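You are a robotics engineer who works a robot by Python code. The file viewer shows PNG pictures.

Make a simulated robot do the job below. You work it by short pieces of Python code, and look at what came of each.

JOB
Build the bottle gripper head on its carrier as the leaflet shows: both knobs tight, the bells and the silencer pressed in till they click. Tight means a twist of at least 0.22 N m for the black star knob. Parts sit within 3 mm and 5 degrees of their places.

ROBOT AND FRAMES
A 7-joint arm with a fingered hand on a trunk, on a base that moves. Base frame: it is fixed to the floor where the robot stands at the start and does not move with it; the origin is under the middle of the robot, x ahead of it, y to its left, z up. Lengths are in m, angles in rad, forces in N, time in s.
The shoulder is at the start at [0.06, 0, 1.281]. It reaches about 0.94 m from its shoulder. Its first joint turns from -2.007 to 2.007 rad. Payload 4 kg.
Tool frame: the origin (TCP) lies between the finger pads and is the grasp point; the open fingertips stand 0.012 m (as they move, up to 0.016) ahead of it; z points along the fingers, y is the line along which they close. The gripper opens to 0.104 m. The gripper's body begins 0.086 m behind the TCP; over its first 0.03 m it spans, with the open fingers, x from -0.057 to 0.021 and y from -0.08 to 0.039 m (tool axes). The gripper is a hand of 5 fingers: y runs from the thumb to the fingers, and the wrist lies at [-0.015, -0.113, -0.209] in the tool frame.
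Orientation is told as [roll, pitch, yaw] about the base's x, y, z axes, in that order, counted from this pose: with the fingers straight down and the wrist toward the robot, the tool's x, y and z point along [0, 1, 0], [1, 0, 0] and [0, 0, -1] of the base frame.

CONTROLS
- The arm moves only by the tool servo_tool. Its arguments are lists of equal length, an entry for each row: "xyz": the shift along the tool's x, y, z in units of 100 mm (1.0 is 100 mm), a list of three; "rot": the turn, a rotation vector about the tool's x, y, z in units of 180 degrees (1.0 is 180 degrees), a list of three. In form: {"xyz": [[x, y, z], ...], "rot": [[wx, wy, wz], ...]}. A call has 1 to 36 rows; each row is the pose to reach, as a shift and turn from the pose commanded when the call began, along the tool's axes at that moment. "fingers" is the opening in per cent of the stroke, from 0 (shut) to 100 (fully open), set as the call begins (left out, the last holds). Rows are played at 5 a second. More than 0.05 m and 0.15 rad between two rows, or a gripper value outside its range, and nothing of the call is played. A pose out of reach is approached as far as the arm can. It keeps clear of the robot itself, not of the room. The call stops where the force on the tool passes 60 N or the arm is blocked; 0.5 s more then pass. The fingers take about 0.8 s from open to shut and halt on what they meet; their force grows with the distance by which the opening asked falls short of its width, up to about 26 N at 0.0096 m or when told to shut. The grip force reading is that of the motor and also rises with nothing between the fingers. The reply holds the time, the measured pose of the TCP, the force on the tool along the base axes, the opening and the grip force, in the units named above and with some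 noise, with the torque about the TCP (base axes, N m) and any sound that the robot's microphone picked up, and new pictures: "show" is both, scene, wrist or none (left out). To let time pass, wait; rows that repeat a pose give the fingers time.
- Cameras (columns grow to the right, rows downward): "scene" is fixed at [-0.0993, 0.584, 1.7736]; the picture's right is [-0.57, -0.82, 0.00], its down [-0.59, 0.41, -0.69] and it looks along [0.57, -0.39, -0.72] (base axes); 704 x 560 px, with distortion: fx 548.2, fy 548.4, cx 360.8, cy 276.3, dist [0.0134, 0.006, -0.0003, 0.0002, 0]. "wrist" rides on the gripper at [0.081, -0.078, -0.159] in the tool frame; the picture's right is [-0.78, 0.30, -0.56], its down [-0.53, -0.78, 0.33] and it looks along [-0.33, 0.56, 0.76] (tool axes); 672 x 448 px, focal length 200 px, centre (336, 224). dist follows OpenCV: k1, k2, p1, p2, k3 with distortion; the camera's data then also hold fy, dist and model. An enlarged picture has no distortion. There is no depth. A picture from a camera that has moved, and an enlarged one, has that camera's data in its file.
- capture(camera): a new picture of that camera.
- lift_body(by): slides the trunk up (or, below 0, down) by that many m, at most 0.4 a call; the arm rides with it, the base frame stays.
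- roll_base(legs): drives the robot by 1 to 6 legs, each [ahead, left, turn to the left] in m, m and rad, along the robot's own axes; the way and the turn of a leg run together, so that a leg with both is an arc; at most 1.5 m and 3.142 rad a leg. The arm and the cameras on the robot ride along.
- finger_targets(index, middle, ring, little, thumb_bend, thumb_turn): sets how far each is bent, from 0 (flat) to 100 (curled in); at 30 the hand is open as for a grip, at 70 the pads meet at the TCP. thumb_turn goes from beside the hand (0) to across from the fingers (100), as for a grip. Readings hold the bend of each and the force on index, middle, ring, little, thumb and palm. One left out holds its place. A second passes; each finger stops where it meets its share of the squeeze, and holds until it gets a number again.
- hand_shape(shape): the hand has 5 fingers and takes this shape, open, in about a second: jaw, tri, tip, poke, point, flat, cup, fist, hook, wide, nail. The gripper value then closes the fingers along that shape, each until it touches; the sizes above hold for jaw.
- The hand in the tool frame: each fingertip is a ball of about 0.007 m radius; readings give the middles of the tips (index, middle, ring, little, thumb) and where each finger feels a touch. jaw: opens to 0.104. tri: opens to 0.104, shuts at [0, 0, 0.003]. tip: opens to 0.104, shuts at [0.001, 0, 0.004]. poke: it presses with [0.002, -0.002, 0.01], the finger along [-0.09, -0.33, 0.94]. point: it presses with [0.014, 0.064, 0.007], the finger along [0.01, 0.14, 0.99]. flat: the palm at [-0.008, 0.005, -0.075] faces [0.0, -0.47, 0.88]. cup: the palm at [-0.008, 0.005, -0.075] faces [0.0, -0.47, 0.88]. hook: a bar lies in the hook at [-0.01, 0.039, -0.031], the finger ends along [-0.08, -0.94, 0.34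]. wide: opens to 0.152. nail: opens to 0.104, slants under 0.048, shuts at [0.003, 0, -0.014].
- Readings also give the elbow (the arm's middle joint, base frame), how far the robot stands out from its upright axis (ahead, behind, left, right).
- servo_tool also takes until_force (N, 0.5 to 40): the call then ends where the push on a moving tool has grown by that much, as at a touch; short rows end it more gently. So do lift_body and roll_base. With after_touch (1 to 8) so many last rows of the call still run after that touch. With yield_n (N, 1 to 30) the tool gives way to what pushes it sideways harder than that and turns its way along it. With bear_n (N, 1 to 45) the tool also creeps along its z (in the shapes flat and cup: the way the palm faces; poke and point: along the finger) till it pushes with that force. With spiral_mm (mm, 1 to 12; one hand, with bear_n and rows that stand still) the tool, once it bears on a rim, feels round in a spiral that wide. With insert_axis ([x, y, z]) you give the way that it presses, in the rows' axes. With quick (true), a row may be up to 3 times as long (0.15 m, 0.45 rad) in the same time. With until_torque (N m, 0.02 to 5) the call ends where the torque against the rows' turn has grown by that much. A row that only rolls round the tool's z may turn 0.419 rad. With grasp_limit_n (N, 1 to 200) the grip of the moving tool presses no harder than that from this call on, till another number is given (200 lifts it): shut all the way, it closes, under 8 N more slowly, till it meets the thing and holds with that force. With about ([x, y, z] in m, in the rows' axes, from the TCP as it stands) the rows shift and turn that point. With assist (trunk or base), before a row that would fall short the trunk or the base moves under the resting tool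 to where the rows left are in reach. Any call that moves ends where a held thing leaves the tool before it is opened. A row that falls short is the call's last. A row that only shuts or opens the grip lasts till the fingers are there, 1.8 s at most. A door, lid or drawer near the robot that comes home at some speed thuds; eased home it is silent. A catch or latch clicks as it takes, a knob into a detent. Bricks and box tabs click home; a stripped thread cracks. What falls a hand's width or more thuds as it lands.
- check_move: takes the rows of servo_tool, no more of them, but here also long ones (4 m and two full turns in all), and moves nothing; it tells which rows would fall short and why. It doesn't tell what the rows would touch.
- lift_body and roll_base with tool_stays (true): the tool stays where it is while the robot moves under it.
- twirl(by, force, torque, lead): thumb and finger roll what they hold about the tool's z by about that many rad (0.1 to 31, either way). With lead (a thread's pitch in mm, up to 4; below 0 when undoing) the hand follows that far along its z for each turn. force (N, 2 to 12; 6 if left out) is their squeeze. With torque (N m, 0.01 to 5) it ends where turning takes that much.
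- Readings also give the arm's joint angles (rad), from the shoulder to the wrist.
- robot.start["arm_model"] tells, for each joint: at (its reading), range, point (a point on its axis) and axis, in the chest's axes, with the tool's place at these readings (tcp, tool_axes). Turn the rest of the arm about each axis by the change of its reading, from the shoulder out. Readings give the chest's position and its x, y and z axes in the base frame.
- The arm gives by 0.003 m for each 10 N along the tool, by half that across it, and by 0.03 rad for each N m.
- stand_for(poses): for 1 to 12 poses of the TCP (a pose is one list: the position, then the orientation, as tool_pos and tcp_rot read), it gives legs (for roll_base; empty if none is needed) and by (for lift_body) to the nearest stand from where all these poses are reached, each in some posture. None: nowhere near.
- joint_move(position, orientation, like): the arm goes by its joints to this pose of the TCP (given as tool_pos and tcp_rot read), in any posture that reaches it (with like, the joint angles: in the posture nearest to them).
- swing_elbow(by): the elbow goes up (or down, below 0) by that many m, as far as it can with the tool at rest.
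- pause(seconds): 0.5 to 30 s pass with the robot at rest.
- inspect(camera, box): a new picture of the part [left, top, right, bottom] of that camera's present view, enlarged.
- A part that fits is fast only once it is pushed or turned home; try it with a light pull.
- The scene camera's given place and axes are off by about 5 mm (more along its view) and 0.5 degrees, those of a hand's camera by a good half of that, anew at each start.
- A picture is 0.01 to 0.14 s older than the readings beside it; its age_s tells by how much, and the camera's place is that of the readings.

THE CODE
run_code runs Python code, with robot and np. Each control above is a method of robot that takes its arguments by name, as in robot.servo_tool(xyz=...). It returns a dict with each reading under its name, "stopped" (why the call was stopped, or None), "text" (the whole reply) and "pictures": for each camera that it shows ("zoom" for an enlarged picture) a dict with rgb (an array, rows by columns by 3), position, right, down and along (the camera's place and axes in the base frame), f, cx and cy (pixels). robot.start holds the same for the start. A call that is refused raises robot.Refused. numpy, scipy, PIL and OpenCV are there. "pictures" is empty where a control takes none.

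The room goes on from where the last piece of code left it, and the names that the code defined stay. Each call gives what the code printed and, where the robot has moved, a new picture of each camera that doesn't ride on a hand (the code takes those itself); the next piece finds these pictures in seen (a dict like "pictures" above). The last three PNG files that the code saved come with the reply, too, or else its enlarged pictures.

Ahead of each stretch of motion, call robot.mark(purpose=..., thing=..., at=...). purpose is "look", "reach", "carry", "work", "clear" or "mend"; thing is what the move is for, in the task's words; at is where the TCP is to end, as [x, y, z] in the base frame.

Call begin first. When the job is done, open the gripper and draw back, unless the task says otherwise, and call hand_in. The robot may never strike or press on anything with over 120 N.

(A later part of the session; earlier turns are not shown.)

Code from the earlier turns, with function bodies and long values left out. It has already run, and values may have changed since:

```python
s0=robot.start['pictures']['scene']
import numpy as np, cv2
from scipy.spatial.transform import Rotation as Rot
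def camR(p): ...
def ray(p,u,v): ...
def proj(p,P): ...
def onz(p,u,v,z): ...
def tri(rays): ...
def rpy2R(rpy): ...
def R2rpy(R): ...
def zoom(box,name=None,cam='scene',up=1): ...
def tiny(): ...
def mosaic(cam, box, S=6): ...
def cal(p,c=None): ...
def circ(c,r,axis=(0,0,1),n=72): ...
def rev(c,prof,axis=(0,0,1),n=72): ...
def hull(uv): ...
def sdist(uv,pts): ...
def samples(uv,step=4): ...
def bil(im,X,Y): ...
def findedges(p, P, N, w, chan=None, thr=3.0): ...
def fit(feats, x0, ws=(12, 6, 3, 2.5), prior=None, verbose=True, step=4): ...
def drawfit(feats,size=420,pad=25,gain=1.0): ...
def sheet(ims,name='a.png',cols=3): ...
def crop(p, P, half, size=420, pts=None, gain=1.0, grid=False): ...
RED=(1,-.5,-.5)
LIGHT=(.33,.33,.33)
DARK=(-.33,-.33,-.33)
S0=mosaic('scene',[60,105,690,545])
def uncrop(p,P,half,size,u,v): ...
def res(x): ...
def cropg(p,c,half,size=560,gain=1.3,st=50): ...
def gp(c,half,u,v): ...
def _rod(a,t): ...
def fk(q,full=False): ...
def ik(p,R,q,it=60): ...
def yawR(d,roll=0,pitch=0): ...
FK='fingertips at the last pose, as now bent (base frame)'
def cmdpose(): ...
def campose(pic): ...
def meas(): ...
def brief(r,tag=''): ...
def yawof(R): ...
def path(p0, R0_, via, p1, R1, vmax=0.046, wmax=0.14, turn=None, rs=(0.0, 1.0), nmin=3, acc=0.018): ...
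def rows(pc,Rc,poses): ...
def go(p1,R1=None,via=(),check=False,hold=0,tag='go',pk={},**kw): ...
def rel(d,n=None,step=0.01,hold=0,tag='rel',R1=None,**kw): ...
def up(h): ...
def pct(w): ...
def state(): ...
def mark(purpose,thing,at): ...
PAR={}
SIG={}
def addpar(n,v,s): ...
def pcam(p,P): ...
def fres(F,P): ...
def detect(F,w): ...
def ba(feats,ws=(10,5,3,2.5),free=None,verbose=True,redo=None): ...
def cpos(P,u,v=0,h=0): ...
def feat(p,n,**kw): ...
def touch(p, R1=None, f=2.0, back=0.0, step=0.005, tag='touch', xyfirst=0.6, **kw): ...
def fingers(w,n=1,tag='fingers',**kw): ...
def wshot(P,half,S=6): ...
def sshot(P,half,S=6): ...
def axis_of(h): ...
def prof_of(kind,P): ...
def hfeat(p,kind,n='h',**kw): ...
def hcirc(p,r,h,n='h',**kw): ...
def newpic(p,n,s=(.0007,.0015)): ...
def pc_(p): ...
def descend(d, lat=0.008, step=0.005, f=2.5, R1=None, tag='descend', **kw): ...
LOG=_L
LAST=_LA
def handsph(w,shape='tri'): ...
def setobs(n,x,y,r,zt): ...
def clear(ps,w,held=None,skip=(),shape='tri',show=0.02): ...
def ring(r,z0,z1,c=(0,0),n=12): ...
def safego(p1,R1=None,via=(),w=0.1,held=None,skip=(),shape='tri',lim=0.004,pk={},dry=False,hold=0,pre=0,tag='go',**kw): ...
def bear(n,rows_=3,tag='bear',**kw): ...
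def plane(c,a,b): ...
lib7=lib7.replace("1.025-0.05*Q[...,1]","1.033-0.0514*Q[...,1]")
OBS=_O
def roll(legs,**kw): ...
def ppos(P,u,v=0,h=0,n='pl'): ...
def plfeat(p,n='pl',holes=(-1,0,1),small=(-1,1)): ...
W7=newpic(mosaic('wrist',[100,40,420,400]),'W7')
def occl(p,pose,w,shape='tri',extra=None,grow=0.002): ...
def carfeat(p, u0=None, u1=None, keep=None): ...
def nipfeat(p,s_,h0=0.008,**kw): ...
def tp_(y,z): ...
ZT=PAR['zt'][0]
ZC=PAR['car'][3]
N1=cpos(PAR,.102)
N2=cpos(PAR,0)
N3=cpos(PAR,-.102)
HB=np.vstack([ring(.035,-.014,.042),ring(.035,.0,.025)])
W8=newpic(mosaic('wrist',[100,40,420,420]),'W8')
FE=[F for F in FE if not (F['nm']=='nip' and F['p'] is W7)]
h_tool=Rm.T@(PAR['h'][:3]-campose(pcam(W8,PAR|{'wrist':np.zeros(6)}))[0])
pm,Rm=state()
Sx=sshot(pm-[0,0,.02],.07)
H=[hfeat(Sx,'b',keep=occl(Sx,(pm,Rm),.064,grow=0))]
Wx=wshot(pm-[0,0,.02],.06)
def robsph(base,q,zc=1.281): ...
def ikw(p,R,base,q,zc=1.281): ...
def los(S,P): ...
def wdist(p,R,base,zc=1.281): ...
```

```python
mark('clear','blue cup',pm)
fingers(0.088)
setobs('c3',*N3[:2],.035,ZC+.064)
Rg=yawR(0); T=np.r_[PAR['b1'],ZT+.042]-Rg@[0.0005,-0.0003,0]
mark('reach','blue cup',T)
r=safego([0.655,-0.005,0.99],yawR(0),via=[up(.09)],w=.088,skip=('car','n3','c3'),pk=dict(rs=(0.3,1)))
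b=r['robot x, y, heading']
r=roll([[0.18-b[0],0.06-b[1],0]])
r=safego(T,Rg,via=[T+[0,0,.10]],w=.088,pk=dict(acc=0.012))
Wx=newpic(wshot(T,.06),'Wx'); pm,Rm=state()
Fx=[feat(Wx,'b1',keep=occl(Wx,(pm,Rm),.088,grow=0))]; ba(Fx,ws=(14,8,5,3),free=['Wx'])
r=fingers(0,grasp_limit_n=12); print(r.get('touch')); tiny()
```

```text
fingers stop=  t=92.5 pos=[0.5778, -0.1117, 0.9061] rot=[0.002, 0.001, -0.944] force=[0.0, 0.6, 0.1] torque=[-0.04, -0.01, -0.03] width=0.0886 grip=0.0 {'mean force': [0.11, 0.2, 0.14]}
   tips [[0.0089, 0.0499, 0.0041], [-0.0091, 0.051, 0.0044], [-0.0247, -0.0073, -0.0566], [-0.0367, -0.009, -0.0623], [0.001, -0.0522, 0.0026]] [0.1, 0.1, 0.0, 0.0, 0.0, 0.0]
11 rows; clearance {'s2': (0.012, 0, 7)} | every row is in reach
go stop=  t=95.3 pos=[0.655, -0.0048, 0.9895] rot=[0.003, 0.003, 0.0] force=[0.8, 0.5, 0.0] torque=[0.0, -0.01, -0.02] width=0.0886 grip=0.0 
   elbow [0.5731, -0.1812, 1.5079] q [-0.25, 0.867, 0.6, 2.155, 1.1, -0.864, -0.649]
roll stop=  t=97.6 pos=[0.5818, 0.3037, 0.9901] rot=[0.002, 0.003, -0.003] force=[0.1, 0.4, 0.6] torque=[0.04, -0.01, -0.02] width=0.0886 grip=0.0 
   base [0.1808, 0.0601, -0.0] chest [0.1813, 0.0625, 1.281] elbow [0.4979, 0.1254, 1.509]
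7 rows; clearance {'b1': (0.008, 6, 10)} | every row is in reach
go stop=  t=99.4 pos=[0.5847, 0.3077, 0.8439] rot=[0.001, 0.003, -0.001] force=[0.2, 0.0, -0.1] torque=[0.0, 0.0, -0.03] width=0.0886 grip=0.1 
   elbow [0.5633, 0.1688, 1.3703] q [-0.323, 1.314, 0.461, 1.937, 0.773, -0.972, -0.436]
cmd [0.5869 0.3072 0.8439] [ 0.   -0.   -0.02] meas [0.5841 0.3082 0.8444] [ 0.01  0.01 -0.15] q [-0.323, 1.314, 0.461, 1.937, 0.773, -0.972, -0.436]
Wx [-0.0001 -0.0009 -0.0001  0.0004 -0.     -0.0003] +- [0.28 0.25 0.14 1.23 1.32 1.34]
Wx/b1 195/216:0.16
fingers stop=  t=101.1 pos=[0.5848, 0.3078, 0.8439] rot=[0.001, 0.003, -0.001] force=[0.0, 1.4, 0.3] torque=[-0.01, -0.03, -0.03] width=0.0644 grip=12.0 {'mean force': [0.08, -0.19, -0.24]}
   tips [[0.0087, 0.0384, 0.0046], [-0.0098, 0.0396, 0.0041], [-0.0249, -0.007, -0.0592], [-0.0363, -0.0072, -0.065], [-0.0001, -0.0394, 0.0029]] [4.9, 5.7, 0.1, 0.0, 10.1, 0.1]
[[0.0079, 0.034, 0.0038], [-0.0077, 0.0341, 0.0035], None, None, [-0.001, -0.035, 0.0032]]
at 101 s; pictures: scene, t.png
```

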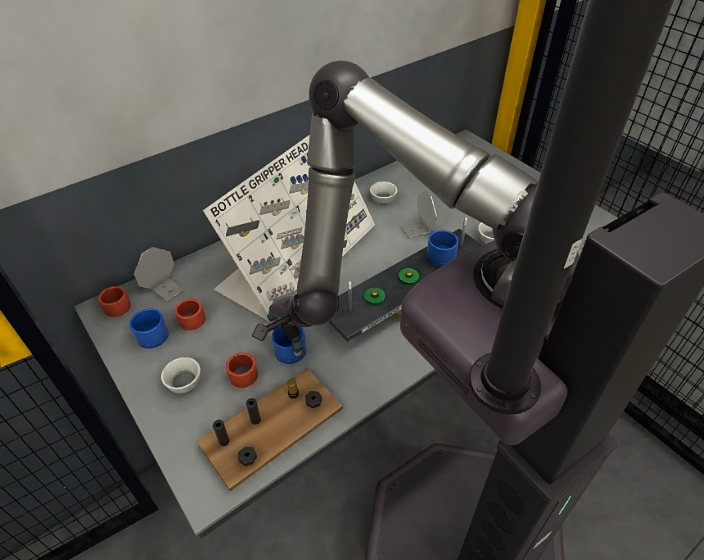

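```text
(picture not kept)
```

```python
lib7=lib7.replace("pre=0,tag='go',**kw","pre=0,tail=None,tag='go',**kw").replace("ps=[(pc,Rc)]*pre+path(pc,Rc,via,np.array(p1,float),R1,**pk); ps+=ps[-1:]*hold",
"p1=np.array(p1,float); tl=np.array([0,0,tail[0] if tail else 0]); ps=[(pc,Rc)]*pre+path(pc,Rc,via,p1+tl,R1,**pk)\n    if tail: ps+=[(p1+tl*(1-(i+1)/tail[1]),R1) for i in range(tail[1])]\n    ps+=ps[-1:]*hold")
_O=OBS; exec(lib7); OBS=_O; open('lib7.py','w').write(lib7)
def cupcheck(kind,target,hz,w,nm,u0=None,u1=None,lms=(),zsig=.001,box=(60,20,420,400),scene=True):
    pm,Rm=state()
    W=newpic(mosaic('wrist',box),nm); r_=PAR['d'+kind][0]; hh=PAR['d'+kind][1]
    ko=occl(W,(pm,Rm),w,extra=np.array([[0,0,z,r_+.003] for z in np.linspace(hz-hh+.008,hz-.008,3)]))
    F=[carfeat(W,u0,u1,ko)]+[f(W,ko) for f in lms]
    ba(F,ws=(20,12,6,3),free=[nm])
    addpar('h',[*(pm+Rm@[0,0,hz]),0,0],[.01,.01,zsig,.05,.05]); kw_=occl(W,(pm,Rm),w,grow=0)
    H=[hfeat(W,kind,keep=kw_)]
    if kind=='r': H.append(hcirc(W,.024,hh,keep=kw_))
    ba(H,ws=(14,8,5,3),free=['h']); dw=PAR['h'][:3]-target; print('wrist only',dw,PAR['h'][3:]); ims=drawfit(H,400,20,1.3); ds=None
    if scene:
        Sx=sshot(pm-[0,0,.02],.07); SIG['h']=(np.r_[PAR['h'].copy()],np.array([.01,.01,.0005,.003,.003]))
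        H2=[hfeat(Sx,kind,keep=occl(Sx,(pm,Rm),w,grow=0))]; ba(H2,ws=(10,6,3),free=['h']); ds=PAR['h'][:3]-target; print('scene only',ds); ims+=drawfit(H2,400,20,1.3)
    for f in F: f['uv']=f['uv'].clip(-200,np.array(W['rgb'].shape[1::-1])+200)
    sheet(ims+drawfit(F,400,0),'a.png'); LAST['F']=F
    return dw,ds
OBS.pop('b1'); Rg=yawR(-5)
T=N2+[0,0,.008+.042]
mark('carry','blue cup',T)
r=safego(T+[0,0,.016],Rg,via=[up(.16),[0.59,0.15,1.035],T+[0.003,0.005,.14]],w=.07,held=HB,pk=dict(acc=0.011),tail=(.012,3))
dw,ds=cupcheck('b',N2,.042,.064,'W9',-0.1,None,[lambda W,k:feat(W,'s1',chan=LIGHT,thr=1.0),lambda W,k:nipfeat(W,1)])
```

```text
19 rows; clearance {'n2': (0.018, 18, 54)} | every row is in reach
go stop=  t=105.5 pos=[0.5766, -0.0083, 0.9215] rot=[-0.002, -0.001, -0.089] force=[0.3, 0.0, -1.3] torque=[0.01, 0.03, 0.02] width=0.0644 grip=11.5 
   elbow [0.461, -0.1438, 1.4567] q [0.737, 1.045, 0.374, 2.327, -0.002, -0.775, -0.552]
cmd [ 0.5751 -0.0086  0.9227] [-0.   -0.02 -4.99] meas [ 0.5759 -0.0092  0.9231] [-0.24 -0.11 -5.19] q [0.737, 1.045, 0.374, 2.327, -0.002, -0.775, -0.552]
W9 [-0.0013 -0.0002  0.0006  0.0013  0.0014 -0.0008] +- [0.11 0.15 0.08 0.48 0.53 0.47]
W9/car 258/394:0.38; W9/s1 256/467:0.28; W9/nip 67/122:0.64
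h [ 0.5767 -0.0101  0.8794 -0.009   0.0098] +- [0.08 0.07 0.21 8.31 6.16]
W9/h 162/183:0.18
wrist only [ 0.002  -0.0016  0.0225] [-0.009   0.0098]
h [ 0.5768 -0.0105  0.8794 -0.0096  0.0087] +- [0.36 0.32 0.49 2.76 2.69]
S/h 73/74:0.10
scene only [ 0.0022 -0.002   0.0225]
at 105 s; pictures: scene, a.png
```

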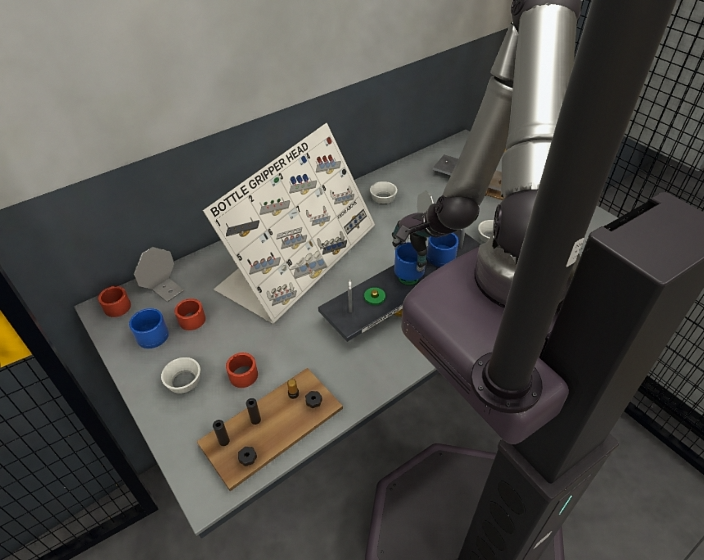

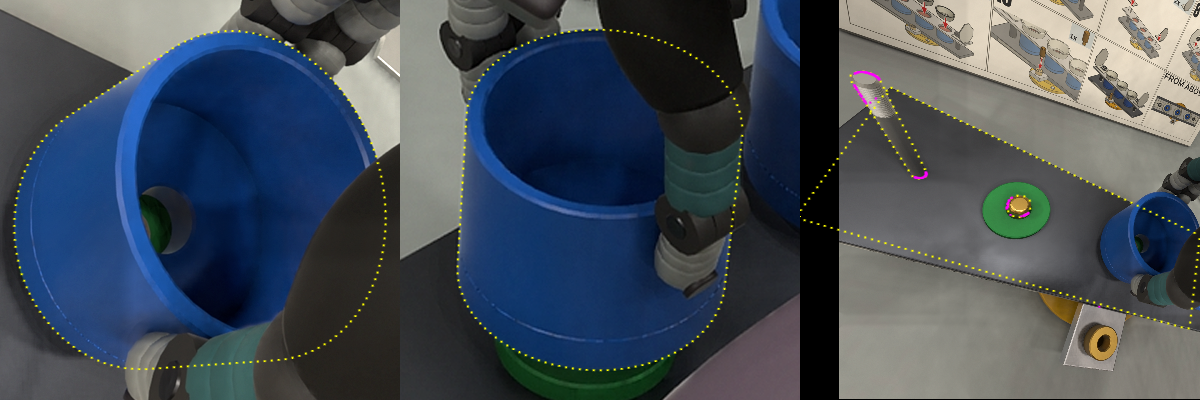

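```python
FE+=LAST['F'][:2]
d=-(dw+ds)/2
r=descend([d[0],d[1],d[2]+.008-.003],lat=.002,step=.004,f=4)
def seatcheck(kind,target,hz,w):
    pm,Rm=state(); Sx=sshot(pm-[0,0,.02],.07)
    addpar('h',[*(pm+Rm@[0,0,hz]),0,0],[.01,.01,.001,.05,.05])
    H=[hfeat(Sx,kind,keep=occl(Sx,(pm,Rm),w,grow=0))]
    ba(H,ws=(14,8,5,3),free=['h']); print('scene only',PAR['h'][:3]-target)
    Wx=wshot(pm-[0,0,.02],.06)
    sheet([crop(Wx,pm-[0,0,.02],.06,350,gain=1.5),drawfit(H,350,30,1.4)[0]],'b.png'); return pm
pm=seatcheck('b',N2,.042,.064)
```

```text
descend stop= stopped in row 6: the force on the tool changed by as much as was asked; the commanded pos t=107.5 pos=[0.573, -0.0079, 0.9081] rot=[-0.002, -0.003, -0.089] force=[2.9, -0.1, 1.2] torque=[0.02, -0.08, 0.0] width=0.0644 grip=11.8 
cmd [ 0.5732 -0.0068  0.9078] [-0.   -0.01 -4.99] meas [ 0.5727 -0.0058  0.9069] [-0.01 -0.24 -5.1 ] q [0.742, 1.107, 0.368, 2.311, -0.012, -0.813, -0.569]
h [ 0.5738 -0.0079  0.8649 -0.0084 -0.0045] +- [ 0.74  0.64  0.94 13.76 11.82]
S/h 61/71:0.10
scene only [-0.0008  0.0005  0.008 ]
at 108 s; pictures: scene, b.png
```

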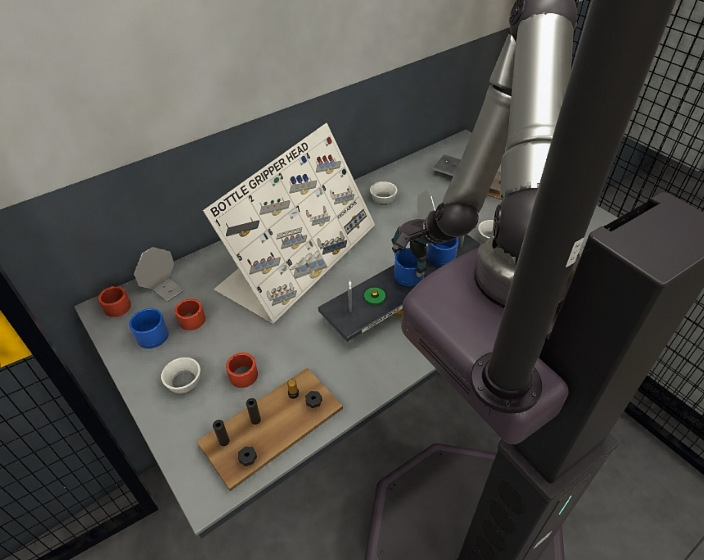

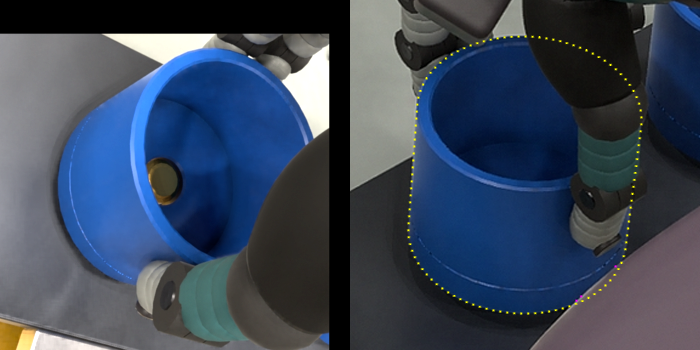

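```python
def toolerr(nm,W):
    pt,Rt=campose(cal(W,PAR[nm])); pc=LOG[-1][3]; return pt-pc
mark('clear','blue cup',pm)
fingers(0.088)
setobs('c2',*N2[:2],.035,ZC+.064)
Rg=yawR(30); T=np.r_[PAR['b2'],ZT+.042]-Rg@[0.0003,-0.0003,0]
print(wdist(T,Rg,(0.181,0.061,0)))
mark('reach','blue cup',T)
r=safego(T,Rg,via=[up(.09),[0.585,0.2,1.01],[0.68,0.48,0.98],T+[0,0,.11]],w=.088,skip=('car','n2','c2'),pk=dict(acc=0.012))
Wx=newpic(wshot(T,.06),'Wx'); pm,Rm=state()
Fx=[feat(Wx,'b2',keep=occl(Wx,(pm,Rm),.088,grow=0))]; ba(Fx,ws=(14,8,5,3),free=['Wx'])
r=fingers(0,grasp_limit_n=12); print(r.get('touch')); assert r['gripper_width']>.06
OBS.pop('b2'); Rg=yawR(3)
T=N1+[0,0,.008+.042]
mark('carry','blue cup',T)
r=safego(T+[0,0,.018],Rg,via=[up(.10),[0.66,0.42,0.99],[0.60,0.22,1.035],T+[0.003,0.0,.15]],w=.07,held=HB,pk=dict(acc=0.011),tail=(.012,3))
dw,ds=cupcheck('b',N1,.042,.064,'W10',0.0,None,[lambda W,k:feat(W,'s1',chan=LIGHT,thr=1.0),lambda W,k:feat(W,'r1')])
e=toolerr('W10',LAST['F'][0]['p']); print('lag',e)
```

```text
fingers stop=  t=109.6 pos=[0.5727, -0.0075, 0.9064] rot=[-0.002, -0.001, -0.089] force=[-0.2, 0.4, -0.2] torque=[-0.03, -0.02, -0.01] width=0.0905 grip=0.0 {'mean force': [0.47, 0.24, 0.14]}
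   tips [[0.0089, 0.0511, 0.0049], [-0.0097, 0.0513, 0.0043], [-0.025, -0.0079, -0.0563], [-0.037, -0.008, -0.0624], [-0.0002, -0.0521, 0.0021]] [0.0, 0.1, 0.0, 0.0, 0.1, 0.0]
0.6618972123889698
21 rows; clearance {'b2': (0.007, 20, 10)} | every row is in reach
go stop=  t=115.0 pos=[0.7973, 0.5423, 0.8439] rot=[-0.004, 0.002, 0.523] force=[-0.3, -0.9, -0.4] torque=[-0.03, 0.01, 0.01] width=0.0905 grip=0.1 
   elbow [0.546, 0.2283, 1.253] q [-0.499, 1.656, 0.672, 0.682, 1.648, -0.473, -2.164]
cmd [0.7981 0.5417 0.8436] [ 0.   -0.   30.01] meas [0.7983 0.5431 0.8446] [-0.33  0.05 29.85] q [-0.499, 1.656, 0.672, 0.682, 1.648, -0.473, -2.164]
Wx [-0.0011  0.0006 -0.0002 -0.0006 -0.0012  0.0003] +- [0.28 0.25 0.15 1.23 1.33 1.34]
Wx/b2 185/219:0.20
fingers stop=  t=116.9 pos=[0.7974, 0.5422, 0.844] rot=[-0.004, 0.002, 0.523] force=[0.6, 0.0, -0.2] torque=[-0.01, -0.02, -0.02] width=0.0698 grip=0.0 {'mean force': [0.11, 0.11, -0.16]}
   tips [[0.009, 0.0388, 0.0051], [-0.009, 0.0396, 0.004], [-0.025, -0.0079, -0.0563], [-0.037, -0.008, -0.0624], [-0.0001, -0.0427, 0.0031]] [0.2, 0.1, 0.0, 0.0, 0.1, 0.0]
None
23 rows; clearance {'n1': (0.019, 22, 55)} | every row is in reach
go stop=  t=122.7 pos=[0.5695, 0.0926, 0.9256] rot=[0.0, 0.006, 0.049] force=[-0.2, -1.1, -0.6] torque=[-0.04, 0.02, -0.01] width=0.0609 grip=11.8 
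   elbow [0.5151, -0.0815, 1.4411] q [0.48, 1.089, 0.468, 2.374, 0.201, -0.902, -0.607]
cmd [0.5695 0.0928 0.925 ] [ 0.   -0.    3.01] meas [0.5707 0.0934 0.9264] [-0.04  0.15  2.73] q [0.48, 1.089, 0.468, 2.374, 0.201, -0.902, -0.607]
W10 [-0.0003  0.0012 -0.0005 -0.0002 -0.0034 -0.0012] +- [0.09 0.12 0.18 0.52 0.65 0.27]
W10/car 136/189:0.88; W10/s1 147/237:0.44; W10/r1 15/491:0.25
h [0.5676 0.091  0.8822 0.0056 0.0093] +- [0.08 0.06 0.21 8.73 4.87]
W10/h 164/181:0.16
wrist only [-0.0021 -0.0024  0.0253] [0.0056 0.0093]
h [0.5674 0.0912 0.8822 0.0055 0.0087] +- [0.36 0.27 0.48 2.78 2.59]
S/h 78/79:0.10
scene only [-0.0022 -0.0022  0.0253]
lag [-0.0003  0.0007  0.0009]
at 123 s; pictures: scene, a.png
```

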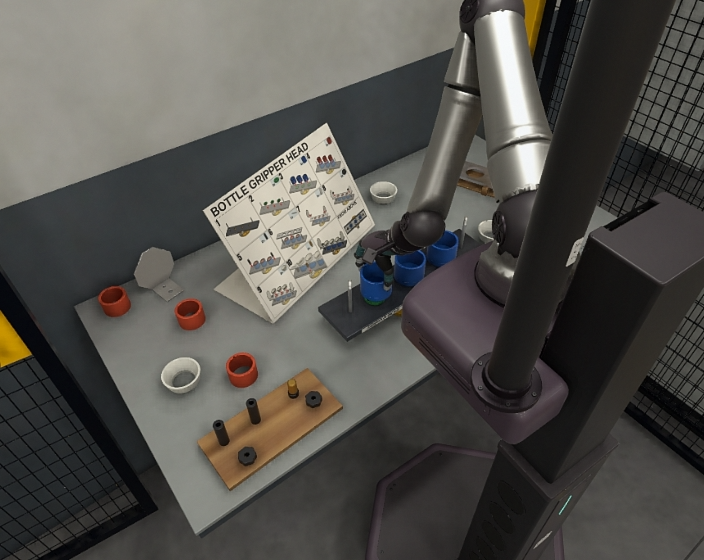

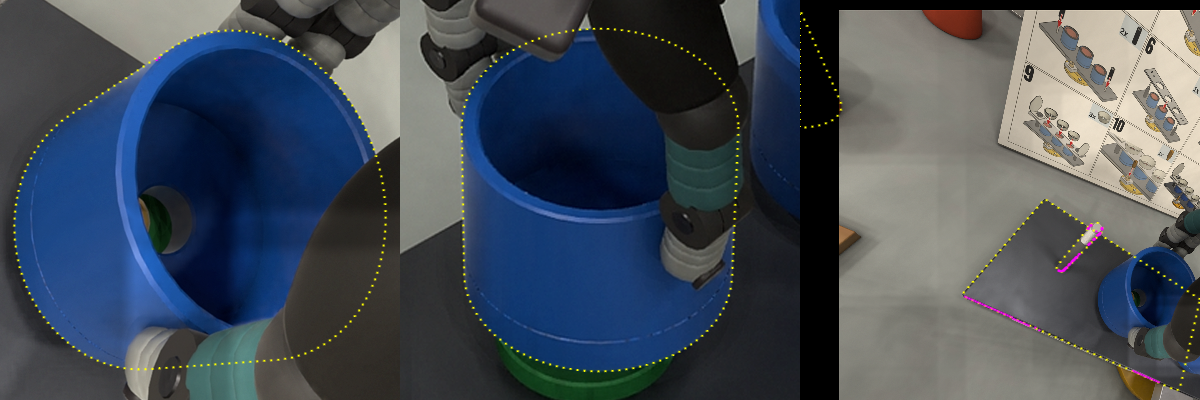

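```python
d=-(dw+ds)/2+0.65*e
r=descend([d[0],d[1],-(dw[2])+.008-.003],lat=.004,step=.004,f=4)
pm=seatcheck('b',N1,.042,.064)
```

```text
descend stop= stopped in row 7: the force on the tool changed by as much as was asked; the commanded pos t=124.9 pos=[0.5715, 0.0954, 0.908] rot=[0.0, 0.005, 0.049] force=[0.8, -0.1, -1.0] torque=[0.01, 0.04, -0.01] width=0.0608 grip=12.1 
cmd [0.5713 0.0957 0.9081] [-0.01  0.    3.  ] meas [0.5705 0.0965 0.9087] [-0.08  0.16  2.85] q [0.475, 1.157, 0.461, 2.34, 0.185, -0.935, -0.618]
h [ 0.5682  0.095   0.8666 -0.0027  0.0025] +- [ 0.66  0.5   0.93 12.74  9.42]
S/h 75/75:0.11
scene only [-0.0014  0.0016  0.0097]
at 125 s; pictures: scene, b.png
```

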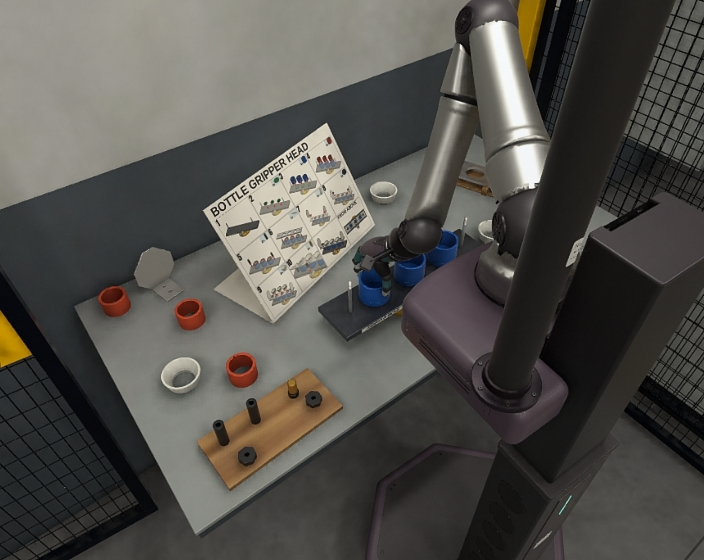

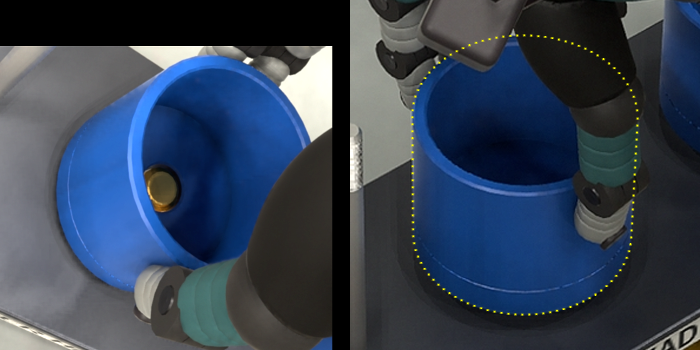

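```python
def grip(n,wmin,wmax,tag='grip'):
    r=fingers(0,grasp_limit_n=n,tag=tag)
    if r['finger_force']<0.6*n: r=fingers(0,n=2,tag=tag+'+')
    print('   touch',r.get('touch'))
    assert wmin<r['gripper_width']<wmax and r['finger_force']>0.5*n, 'grip not as expected'
    return r
mark('clear','blue cup',pm)
fingers(0.082)
setobs('c1',*N1[:2],.035,ZC+.064)
HZR=.043
Rg=yawR(10); T=np.r_[PAR['r1'],ZT+HZR]-Rg@[0.0003,-0.0003,0]
mark('reach','red sleeve',T)
r=safego(T,Rg,via=[up(.09),[0.585,0.26,1.0],T+[0,0,.11]],w=.082,skip=('car','n1','c1'),pk=dict(acc=0.012))
grip(8,.05,.06)
Sc=mosaic('scene',[340,205,480,320]); Fc=[]
for n,N in (('c1',N1),('c2',N2),('c3',N3)):
    addpar(n,[*(N+[0,0,.008]),0,0],[.003,.003,.0003,.002,.002]); Fc+=[hfeat(Sc,'b',n),hcirc(Sc,.0306,.056,n)]
ba(Fc,ws=(6,4,2.5),free=['c1','c2','c3']); print([PAR[n][:3]-N for n,N in (('c1',N1),('c2',N2),('c3',N3))])
sheet(drawfit(Fc,600,15,1.3),'a.png')
```

```text
fingers stop=  t=126.4 pos=[0.5719, 0.0958, 0.908] rot=[0.0, 0.005, 0.049] force=[0.1, -0.6, -0.4] torque=[0.02, 0.02, 0.0] width=0.0822 grip=0.1 {'mean force': [0.1, -0.13, 0.28]}
   tips [[0.0092, 0.0477, 0.0034], [-0.0083, 0.0476, 0.0046], [-0.0255, -0.006, -0.0558], [-0.0369, -0.0082, -0.063], [0.0005, -0.049, 0.002]] [0.0, 0.0, 0.0, 0.1, 0.0, 0.0]
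15 rows; clearance {'r1': (0.01, 14, 10)} | every row is in reach
go stop=  t=129.9 pos=[0.5858, 0.423, 0.8429] rot=[-0.003, 0.005, 0.173] force=[-0.1, 0.2, -0.3] torque=[0.0, -0.01, -0.03] width=0.0822 grip=0.1 
   elbow [0.5529, 0.2069, 1.3412] q [-0.426, 1.398, 0.613, 1.7, 0.89, -0.953, -0.75]
grip stop=  t=131.8 pos=[0.5856, 0.423, 0.8428] rot=[-0.003, 0.005, 0.173] force=[-0.8, 0.6, -0.8] torque=[-0.01, 0.02, 0.0] width=0.0527 grip=8.2 {'mean force': [0.03, -0.18, 0.0]}
   tips [[0.0092, 0.0322, 0.0039], [-0.0098, 0.0345, 0.004], [-0.0251, -0.0067, -0.0595], [-0.0358, -0.0078, -0.0658], [0.0, -0.036, 0.0029]] [3.8, 4.1, 0.1, 0.1, 8.0, 0.1]
   touch [[0.0073, 0.028, 0.0037], [-0.0082, 0.0281, 0.0039], None, None, [-0.0001, -0.0303, 0.0021]]
c1 [ 0.5692  0.0943  0.8647 -0.0012  0.0008] +- [0.24 0.18 0.28 1.55 1.54]
c2 [ 0.5737 -0.008   0.8648 -0.0007  0.001 ] +- [0.24 0.22 0.29 1.6  1.55]
c3 [ 0.5786 -0.1103  0.8648 -0.0001  0.0009] +- [0.25 0.25 0.29 1.61 1.57]
S/c1 142/143:0.32; S/c1c 91/91:0.45; S/c2 124/138:0.35; S/c2c 87/87:0.50; S/c3 110/134:0.37; S/c3c 83/83:0.39
[array([-0.0004,  0.0009,  0.0078]), array([-0.0009,  0.0005,  0.0079]), array([-0.0009,  0.    ,  0.0079])]
at 132 s; pictures: scene, a.png
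```

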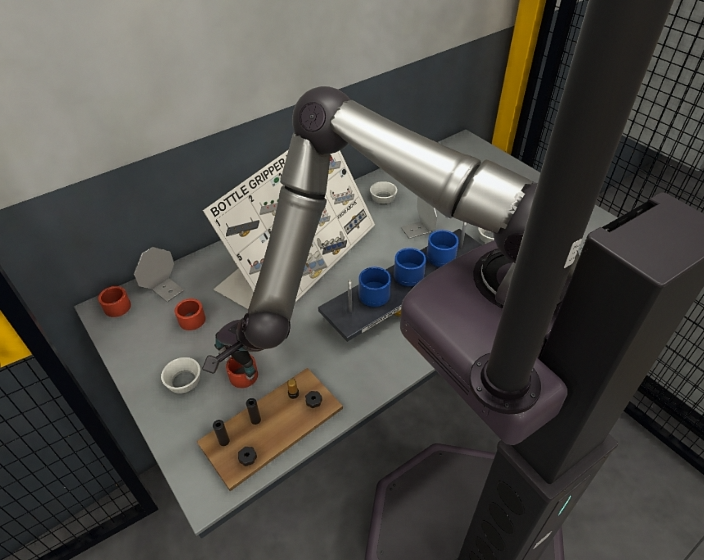

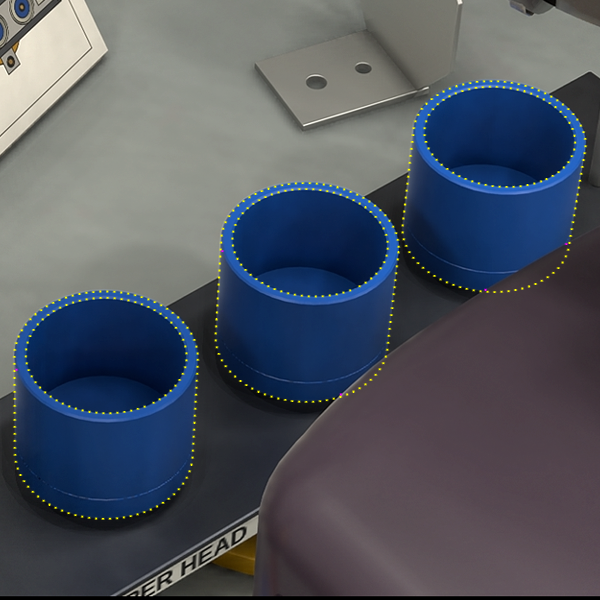

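```python
def intool(kind,hz,w):
    pm,Rm=meas(); W=wshot(pm-[0,0,hz/2],.06); hh=PAR['d'+kind][1]
    addpar('h',[*(pm+Rm@[0,0,hz]),0,0],[.01,.01,.005,.05,.05]); kw_=occl(W,(pm,Rm),w,grow=0)
    H=[hfeat(W,kind,keep=kw_)]
    if kind=='r': H.append(hcirc(W,.024,hh,keep=kw_))
    ba(H,ws=(14,8,5,3),free=['h']); t=Rm.T@(PAR['h'][:3]-pm); a=Rm.T@axis_of(PAR['h']); print('in tool',t,a); return t,a
def sleevecheck(cn,hz,w,nm,others):
    pm,Rm=state()
    W=newpic(mosaic('wrist',(130,110,400,360)),nm)
    ko=occl(W,(pm,Rm),w,extra=np.array([[0,0,z,.032] for z in (.004,.02,.034)]))
    F=[hfeat(W,'b',cn,keep=ko)]+[f for o in others for f in (hfeat(W,'b',o,keep=ko),)]
    ba(F,ws=(20,12,6,3),free=[nm])
    addpar('h',[*(pm+Rm@[0,0,hz]),0,0],[.01,.01,.003,.05,.05]); kw_=occl(W,(pm,Rm),w,grow=0)
    H=[hfeat(W,'r',keep=kw_),hcirc(W,.024,.045,keep=kw_)]
    target=PAR[cn][:3]+[0,0,.056]
    ba(H,ws=(14,8,5,3),free=['h']); dw=PAR['h'][:3]-target; e=toolerr(nm,W); print('wrist only',dw,PAR['h'][3:],'lag',e)
    ims=drawfit(H+F[:1],450,10,1.3)
    Sx=sshot(pm-[0,0,.03],.07); SIG['h']=(PAR['h'].copy(),np.array([.01,.01,.0005,.003,.003]))
    H2=[hfeat(Sx,'r',keep=occl(Sx,(pm,Rm),w,grow=0))]; ba(H2,ws=(10,6,3),free=['h']); ds=PAR['h'][:3]-target; print('scene only',ds); ims+=drawfit(H2,450,40,1.3)
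    sheet(ims,'a.png'); return dw,ds,e
t,a=intool('r',.041,.053)
OBS.pop('r1'); HR=ring(.03,-.004,.041); Rg=yawR(-15)
T=PAR['c3'][:3]+[0,0,.056]-Rg@t
mark('carry','red sleeve',T-[0,0,.028])
r=safego(T+[0,0,.006],Rg,via=[up(.15),[0.58,0.2,1.03],T+[0,0.02,.075]],w=.06,held=HR,pk=dict(acc=0.011),tail=(.009,3))
dw,ds,e=sleevecheck('c3',t[2],.053,'W11',['c2'])
```

```text
h [ 0.5853  0.4212  0.7986 -0.0124  0.0129] +- [0.09 0.07 0.14 1.77 1.67]
S/h 91/142:0.68; S/hc 83/112:0.40
in tool [-0.0033  0.0006  0.0458] [ 0.0138 -0.014  -0.9998]
22 rows; clearance {'c3': (0.011, 21, 49)} | every row is in reach
go stop= stopped in row 9: the held thing left the tool; the commanded pose is now the measured one t=134.0 pos=[0.5837, 0.322, 1.0065] rot=[0.0, 0.002, 0.047] force=[0.3, 0.6, 0.3] torque=[-0.09, 0.05, 0.01] width=0.0276 grip=0.0 {'heard': 'thud'}
   elbow [0.5088, 0.1012, 1.5042] q [-0.138, 0.887, 0.759, 2.142, 1.134, -0.925, -0.799]
Traceback (most recent call last):
  File "code58", line 26, in <module>
    r=safego(T+[0,0,.006],Rg,via=[up(.15),[0.58,0.2,1.03],T+[0,0.02,.075]],w=.06,held=HR,pk=dict(acc=0.011),tail=(.009,3))
Exception: stopped: stopped in row 9: the held thing left the tool; the commanded pose is now the measured one
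at 134 s; pictures: scene, 884_zoom.png, 885_zoom.png
```

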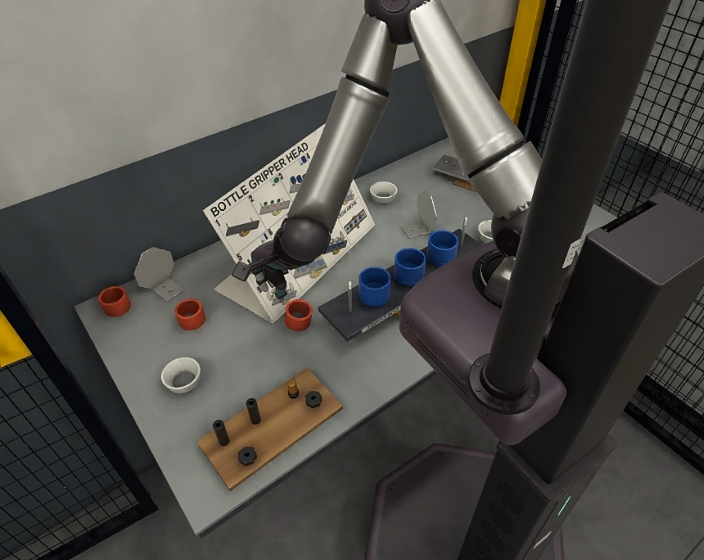

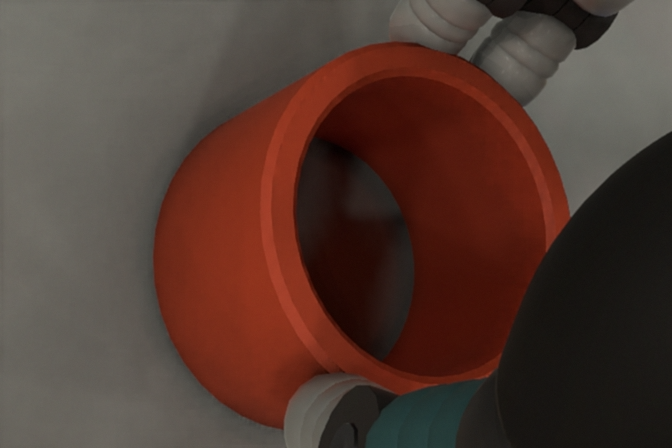

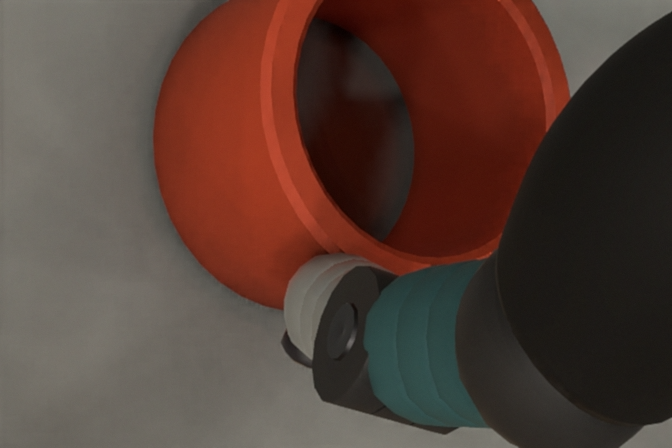

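```python
pm,Rm=state()
Sx=mosaic('scene',[205,255,400,400])
c=onz(cal(dict(s0,cam='scene')),298,315,ZT+.02); print(c)
Wx=newpic(mosaic('wrist',[150,60,420,330]),'Wx')
Fw=[carfeat(Wx,0.05,None,occl(Wx,(pm,Rm),.028))]
addpar('r1b',c[:2],.03); addpar('dr2',[.03,.041,.002,.002,.024,.002],[.001,.005,.002,.003,.002,.002])
def rprof(P): 
    r,h,cb,hb,ri,ci=P['dr2']; return [(r-cb,0),(r,hb),(r,h)]
def rf(p,n,keep=None):
    return [dict(p=p,nm=n,f=lambda P:rev([*P[n],P['zt'][0]],rprof(P)),dep=[n,'zt','dr2'],chan=RED,keep=keep),
            dict(p=p,nm=n+'i',f=lambda P:circ([*P[n],P['zt'][0]+P['dr2'][1]-P['dr2'][5]],P['dr2'][4]),dep=[n,'zt','dr2'],chan=DARK,thr=1.5,keep=(lambda P_,N_:(N_[:,1]<-.2)&(keep(P_,N_) if keep else True)))]
Fr=rf(Sx,'r1b')+rf(S0,'r1')+rf(S0,'r2')+rf(S0,'r3')
ba(Fr[:1],ws=(20,10,5),free=['r1b'],verbose=False)
ba(Fr,ws=(8,5,3,2.5),free=['r1b','r1','r2','r3','dr2'])
print(PAR['r1b'])
sheet([crop(Sx,[*PAR['r1b'],.83],.13,600,gain=1.3),crop(S0,[*PAR['r1b'],.83],.13,600,gain=1.3),crop(Wx,[*PAR['r1b'],.82],.06,600,gain=1.3),drawfit(Fr[:2],600,15,1.5)[0]],'a.png',cols=2)
```

```text
cmd [0.5796 0.3234 1.0072] [0.19 0.1  2.96] meas [0.5831 0.326  1.0067] [0.08 0.01 2.87] q [-0.138, 0.887, 0.759, 2.142, 1.134, -0.925, -0.799]
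[0.6503 0.2495 0.8218]
r1b [0.6449 0.2571] +- [0.5  0.23]
r1 [0.5844 0.4215] +- [0.46 0.12]
r2 [0.7896 0.4509] +- [0.59 0.11]
r3 [0.9262 0.5793] +- [0.67 0.05]
dr2 [ 0.0299  0.0431  0.002   0.002   0.0239 -0.    ] +- [0.04 0.62 0.71 0.65 0.07 0.12]
S/r1b 116/116:0.06; S/r1bi 32/32:0.04; S/r1 128/128:0.08; S/r1i 37/37:0.03; S/r2 118/118:0.07; S/r2i 33/33:0.03; S/r3 118/118:0.10; S/r3i 32/32:0.04
[0.6449 0.2571]
at 135 s; pictures: scene, a.png
```

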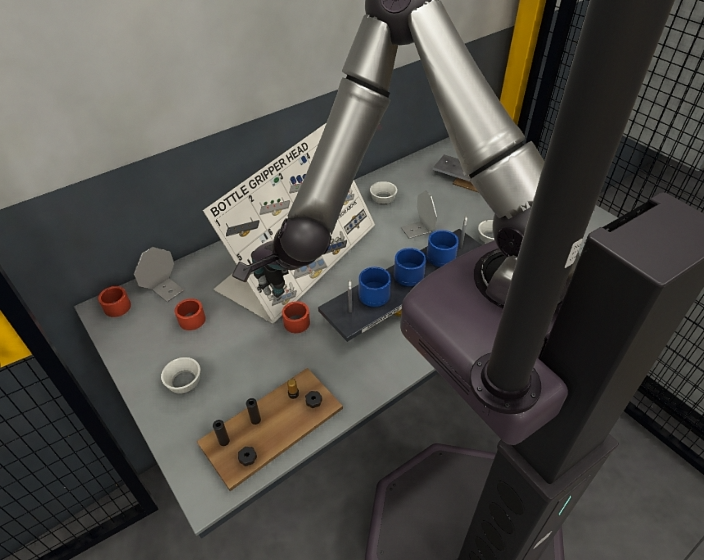

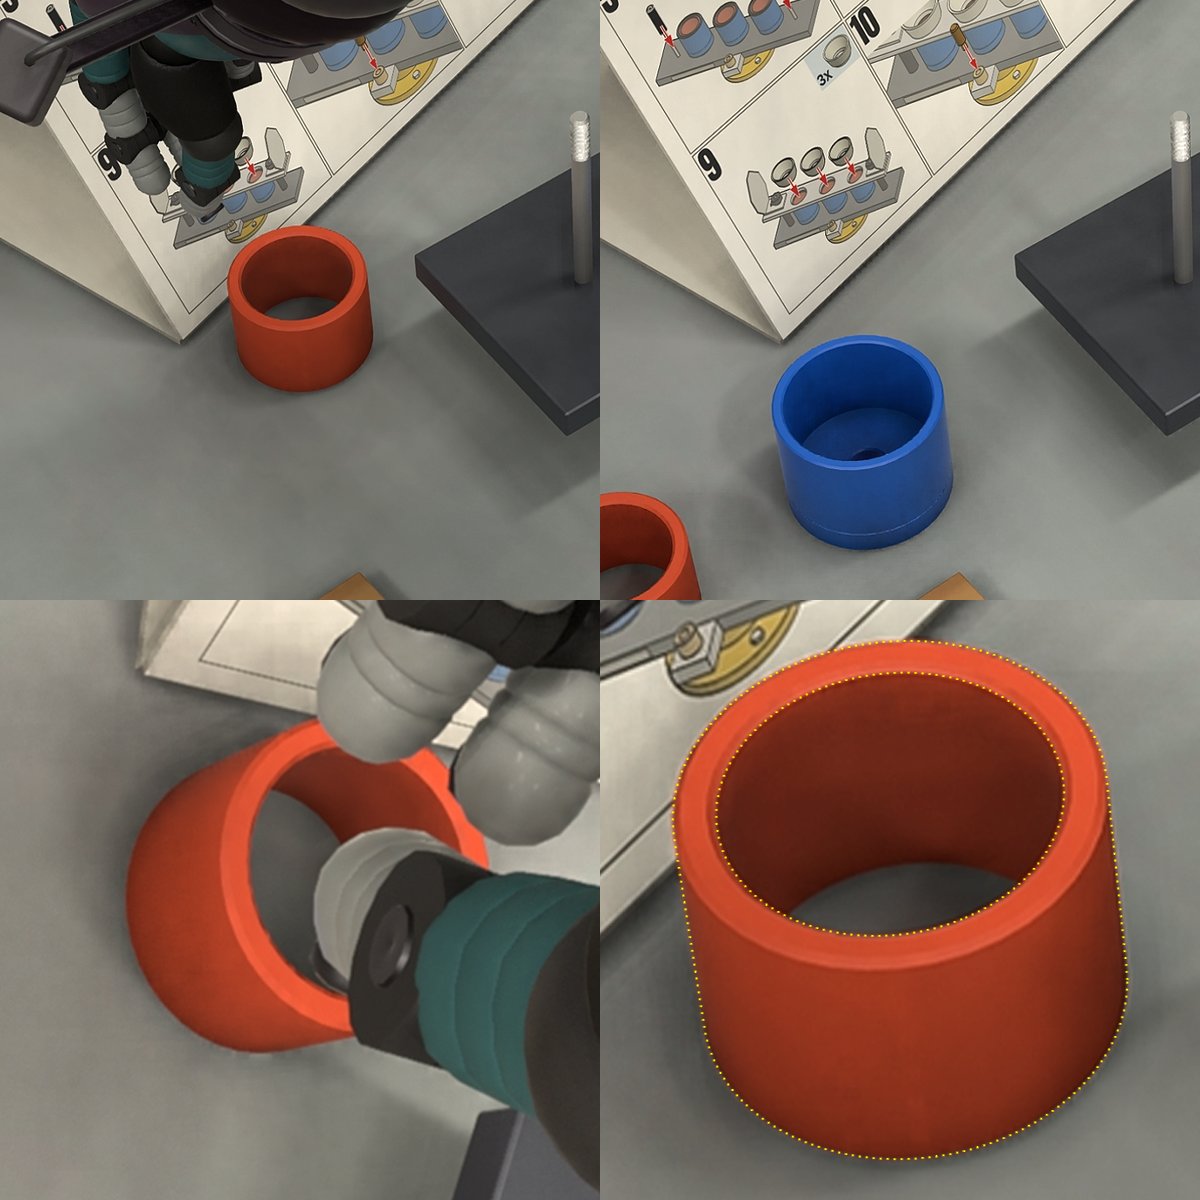

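```python
setobs('r1',*PAR['r1b'],.03,ZT+.045)
HZR=.0355
Rg=yawR(-38); T=np.r_[PAR['r1b'],ZT+HZR]-Rg@[0.0,-0.0003,0]
mark('mend','red sleeve',T)
r=safego(T+[0,0,.03],Rg,via=[T+[-.01,0.01,.12]],w=.078,pk=dict(acc=0.012),tail=(.008,2),fingers=pct(.078))
def rfe(p,keep=None,n='h'): return [hfeat(p,'r',n,keep=keep),hcirc(p,.0239,.043,n,keep=(lambda P,N:(N@np.array(N_far(p,n))>0.0)&(keep(P,N) if keep else True)))]
def N_far(p,n):
    c=pcam(p,PAR); uv=proj(c,[PAR[n][:3],PAR[n][:3]+[0,0,.02]]); d=uv[1]-uv[0]; return d/np.linalg.norm(d)
def locate(P0,feats,nm='Wx'):
    # the thing's place as the hand camera sees it, its height being known
    pm,Rm=state(); W=newpic(wshot(np.array(P0)+[0,0,.02],.06),nm)
    addpar('h',[*P0,0,0],[.01,.01,.0006,.002,.002]); H=feats(W,occl(W,(pm,Rm),LAST['r']['gripper_width'],LAST['r']['shape'],grow=0))
    ba(H,ws=(16,9,5,3),free=['h']); t=Rm.T@(PAR['h'][:3]-pm); print('in tool',t); return t,H
t,H=locate(np.r_[PAR['r1b'],ZT],rfe)
print(clear([(T,Rg)],.078,show=.03))
sheet(drawfit(H,400,20,1.3),'a.png')
```

```text
12 rows; clearance {'r1': (0.016, 11, 10)} | every row is in reach
go stop=  t=138.0 pos=[0.6482, 0.2572, 0.8682] rot=[-0.001, 0.002, -0.662] force=[-0.8, -0.1, 1.0] torque=[-0.01, 0.01, 0.03] width=0.0764 grip=0.0 
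   elbow [0.5702, 0.1245, 1.3733] q [-0.187, 1.307, 0.585, 1.759, 1.272, -1.115, -0.44]
cmd [0.648  0.2567 0.8676] [  0.02   0.   -38.  ] meas [0.6477 0.2576 0.8685] [ -0.06   0.01 -37.89] q [-0.187, 1.307, 0.585, 1.759, 1.272, -1.115, -0.44]
h [ 0.6459  0.2571  0.8017 -0.0002 -0.0002] +- [0.04 0.07 0.11 1.35 1.84]
Wx/h 213/213:0.19; Wx/hc 82/82:0.10
in tool [-0.0014 -0.001   0.0667]
{'r1': (0.008, 0, 10), 'leaflet': (0.02, 0, 0), 'car': (0.017, 0, 18)}
at 138 s; pictures: scene, a.png
```

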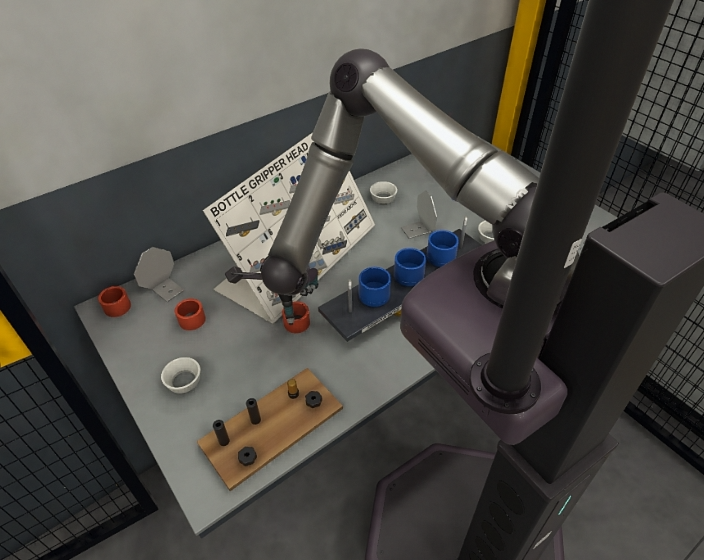

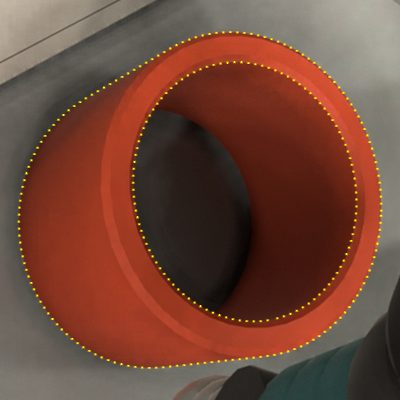

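```python
lib9=r'''
def cmdpose():
    ft=np.array(LAST['r']['fingertips']); D=np.array([[.7104,.6207,.5302],[-.7303,-.6108,.5406],[.7201,-.6305,-.5209],[-.7006,.6402,-.5503]]); RV=np.array([[0,0,0],[0,0,1.],[1.,0,0],[0,1.,0]])
    B=np.array([robot.check_move(xyz=[list(d*10.)],rot=[list(v)])[FK] for d,v in zip(D,RV)]); Sg=[Rot.from_rotvec(v*np.pi).as_matrix() for v in RV]
    for it in range(12):
        A=np.vstack([d+ft@S.T for d,S in zip(D,Sg)]); Bf=B.reshape(-1,3); a,b=A.mean(0),Bf.mean(0)
        U,_,Vt=np.linalg.svd((Bf-b).T@(A-a)); R=U@Vt; p=b-R@a
        ft=np.mean([((Bk-p)@R-d)@S for Bk,d,S in zip(B,D,Sg)],0)
    LAST['ft']=ft
    return p,R
'''
open('lib9.py','w').write(lib9); exec(lib9)
pc,Rc=cmdpose(); print(pc,np.degrees(R2rpy(Rc)),LAST['ft'],LAST['r']['fingertips'])
d=Rc@(t-[0,-.0003,HZR])
r=descend(d,lat=.012,step=.008,f=None)
grip(12,.05,.06)
def intool(kind,hz,w):
    pm,Rm=meas(); W=wshot(pm-[0,0,hz/2],.06)
    addpar('h',[*(pm+Rm@[0,0,hz]),0,0],[.01,.01,.005,.05,.05]); kw_=occl(W,(pm,Rm),w,grow=0)
    H=rfe(W,kw_) if kind=='r' else [hfeat(W,kind,keep=kw_)]
    ba(H,ws=(14,8,5,3),free=['h']); t=Rm.T@(PAR['h'][:3]-pm); a=Rm.T@axis_of(PAR['h']); print('in tool',t,a); LAST['H']=H; return t,a
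t,a=intool('r',HZR,.053)
sheet(drawfit(LAST['H'],400,40,1.3),'a.png')
```

```text
[0.6479 0.2568 0.8677] [  0.0056   0.0094 -37.9917] [[ 0.0077  0.0449  0.0042]
 [-0.009   0.0463  0.0042]
 [-0.0253 -0.0069 -0.0548]
 [-0.0363 -0.008  -0.0618]
 [ 0.0001 -0.0471  0.0032]] [[0.0082, 0.0448, 0.0036], [-0.0092, 0.0458, 0.0039], [-0.0248, -0.0067, -0.0545], [-0.0359, -0.0079, -0.0627], [-0.0002, -0.0473, 0.0029]]
descend stop=  t=139.4 pos=[0.6462, 0.2571, 0.8361] rot=[-0.001, 0.004, -0.662] force=[-0.1, -0.2, 0.0] torque=[0.02, 0.01, -0.04] width=0.0764 grip=0.0 
grip stop=  t=141.5 pos=[0.6461, 0.2571, 0.8359] rot=[-0.001, 0.002, -0.662] force=[-0.1, -0.4, -0.7] torque=[-0.01, 0.0, 0.01] width=0.0518 grip=11.8 {'mean force': [0.19, -0.17, -0.04]}
   tips [[0.0096, 0.032, 0.004], [-0.0095, 0.0323, 0.0032], [-0.0247, -0.0071, -0.063], [-0.0355, -0.0073, -0.0676], [0.0005, -0.0356, 0.003]] [5.7, 5.9, 0.1, 0.0, 11.2, 0.1]
   touch [[0.0087, 0.0268, 0.0035], [-0.0084, 0.027, 0.0037], None, None, [-0.0019, -0.031, 0.0027]]
h [0.6438 0.2575 0.8019 0.0022 0.0004] +- [0.06 0.07 0.13 2.48 6.18]
S/h 133/143:0.23; S/hc 31/34:0.11
in tool [-0.001  -0.0012  0.0351] [-0.0005 -0.0003 -1.    ]
at 142 s; pictures: scene, a.png
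```

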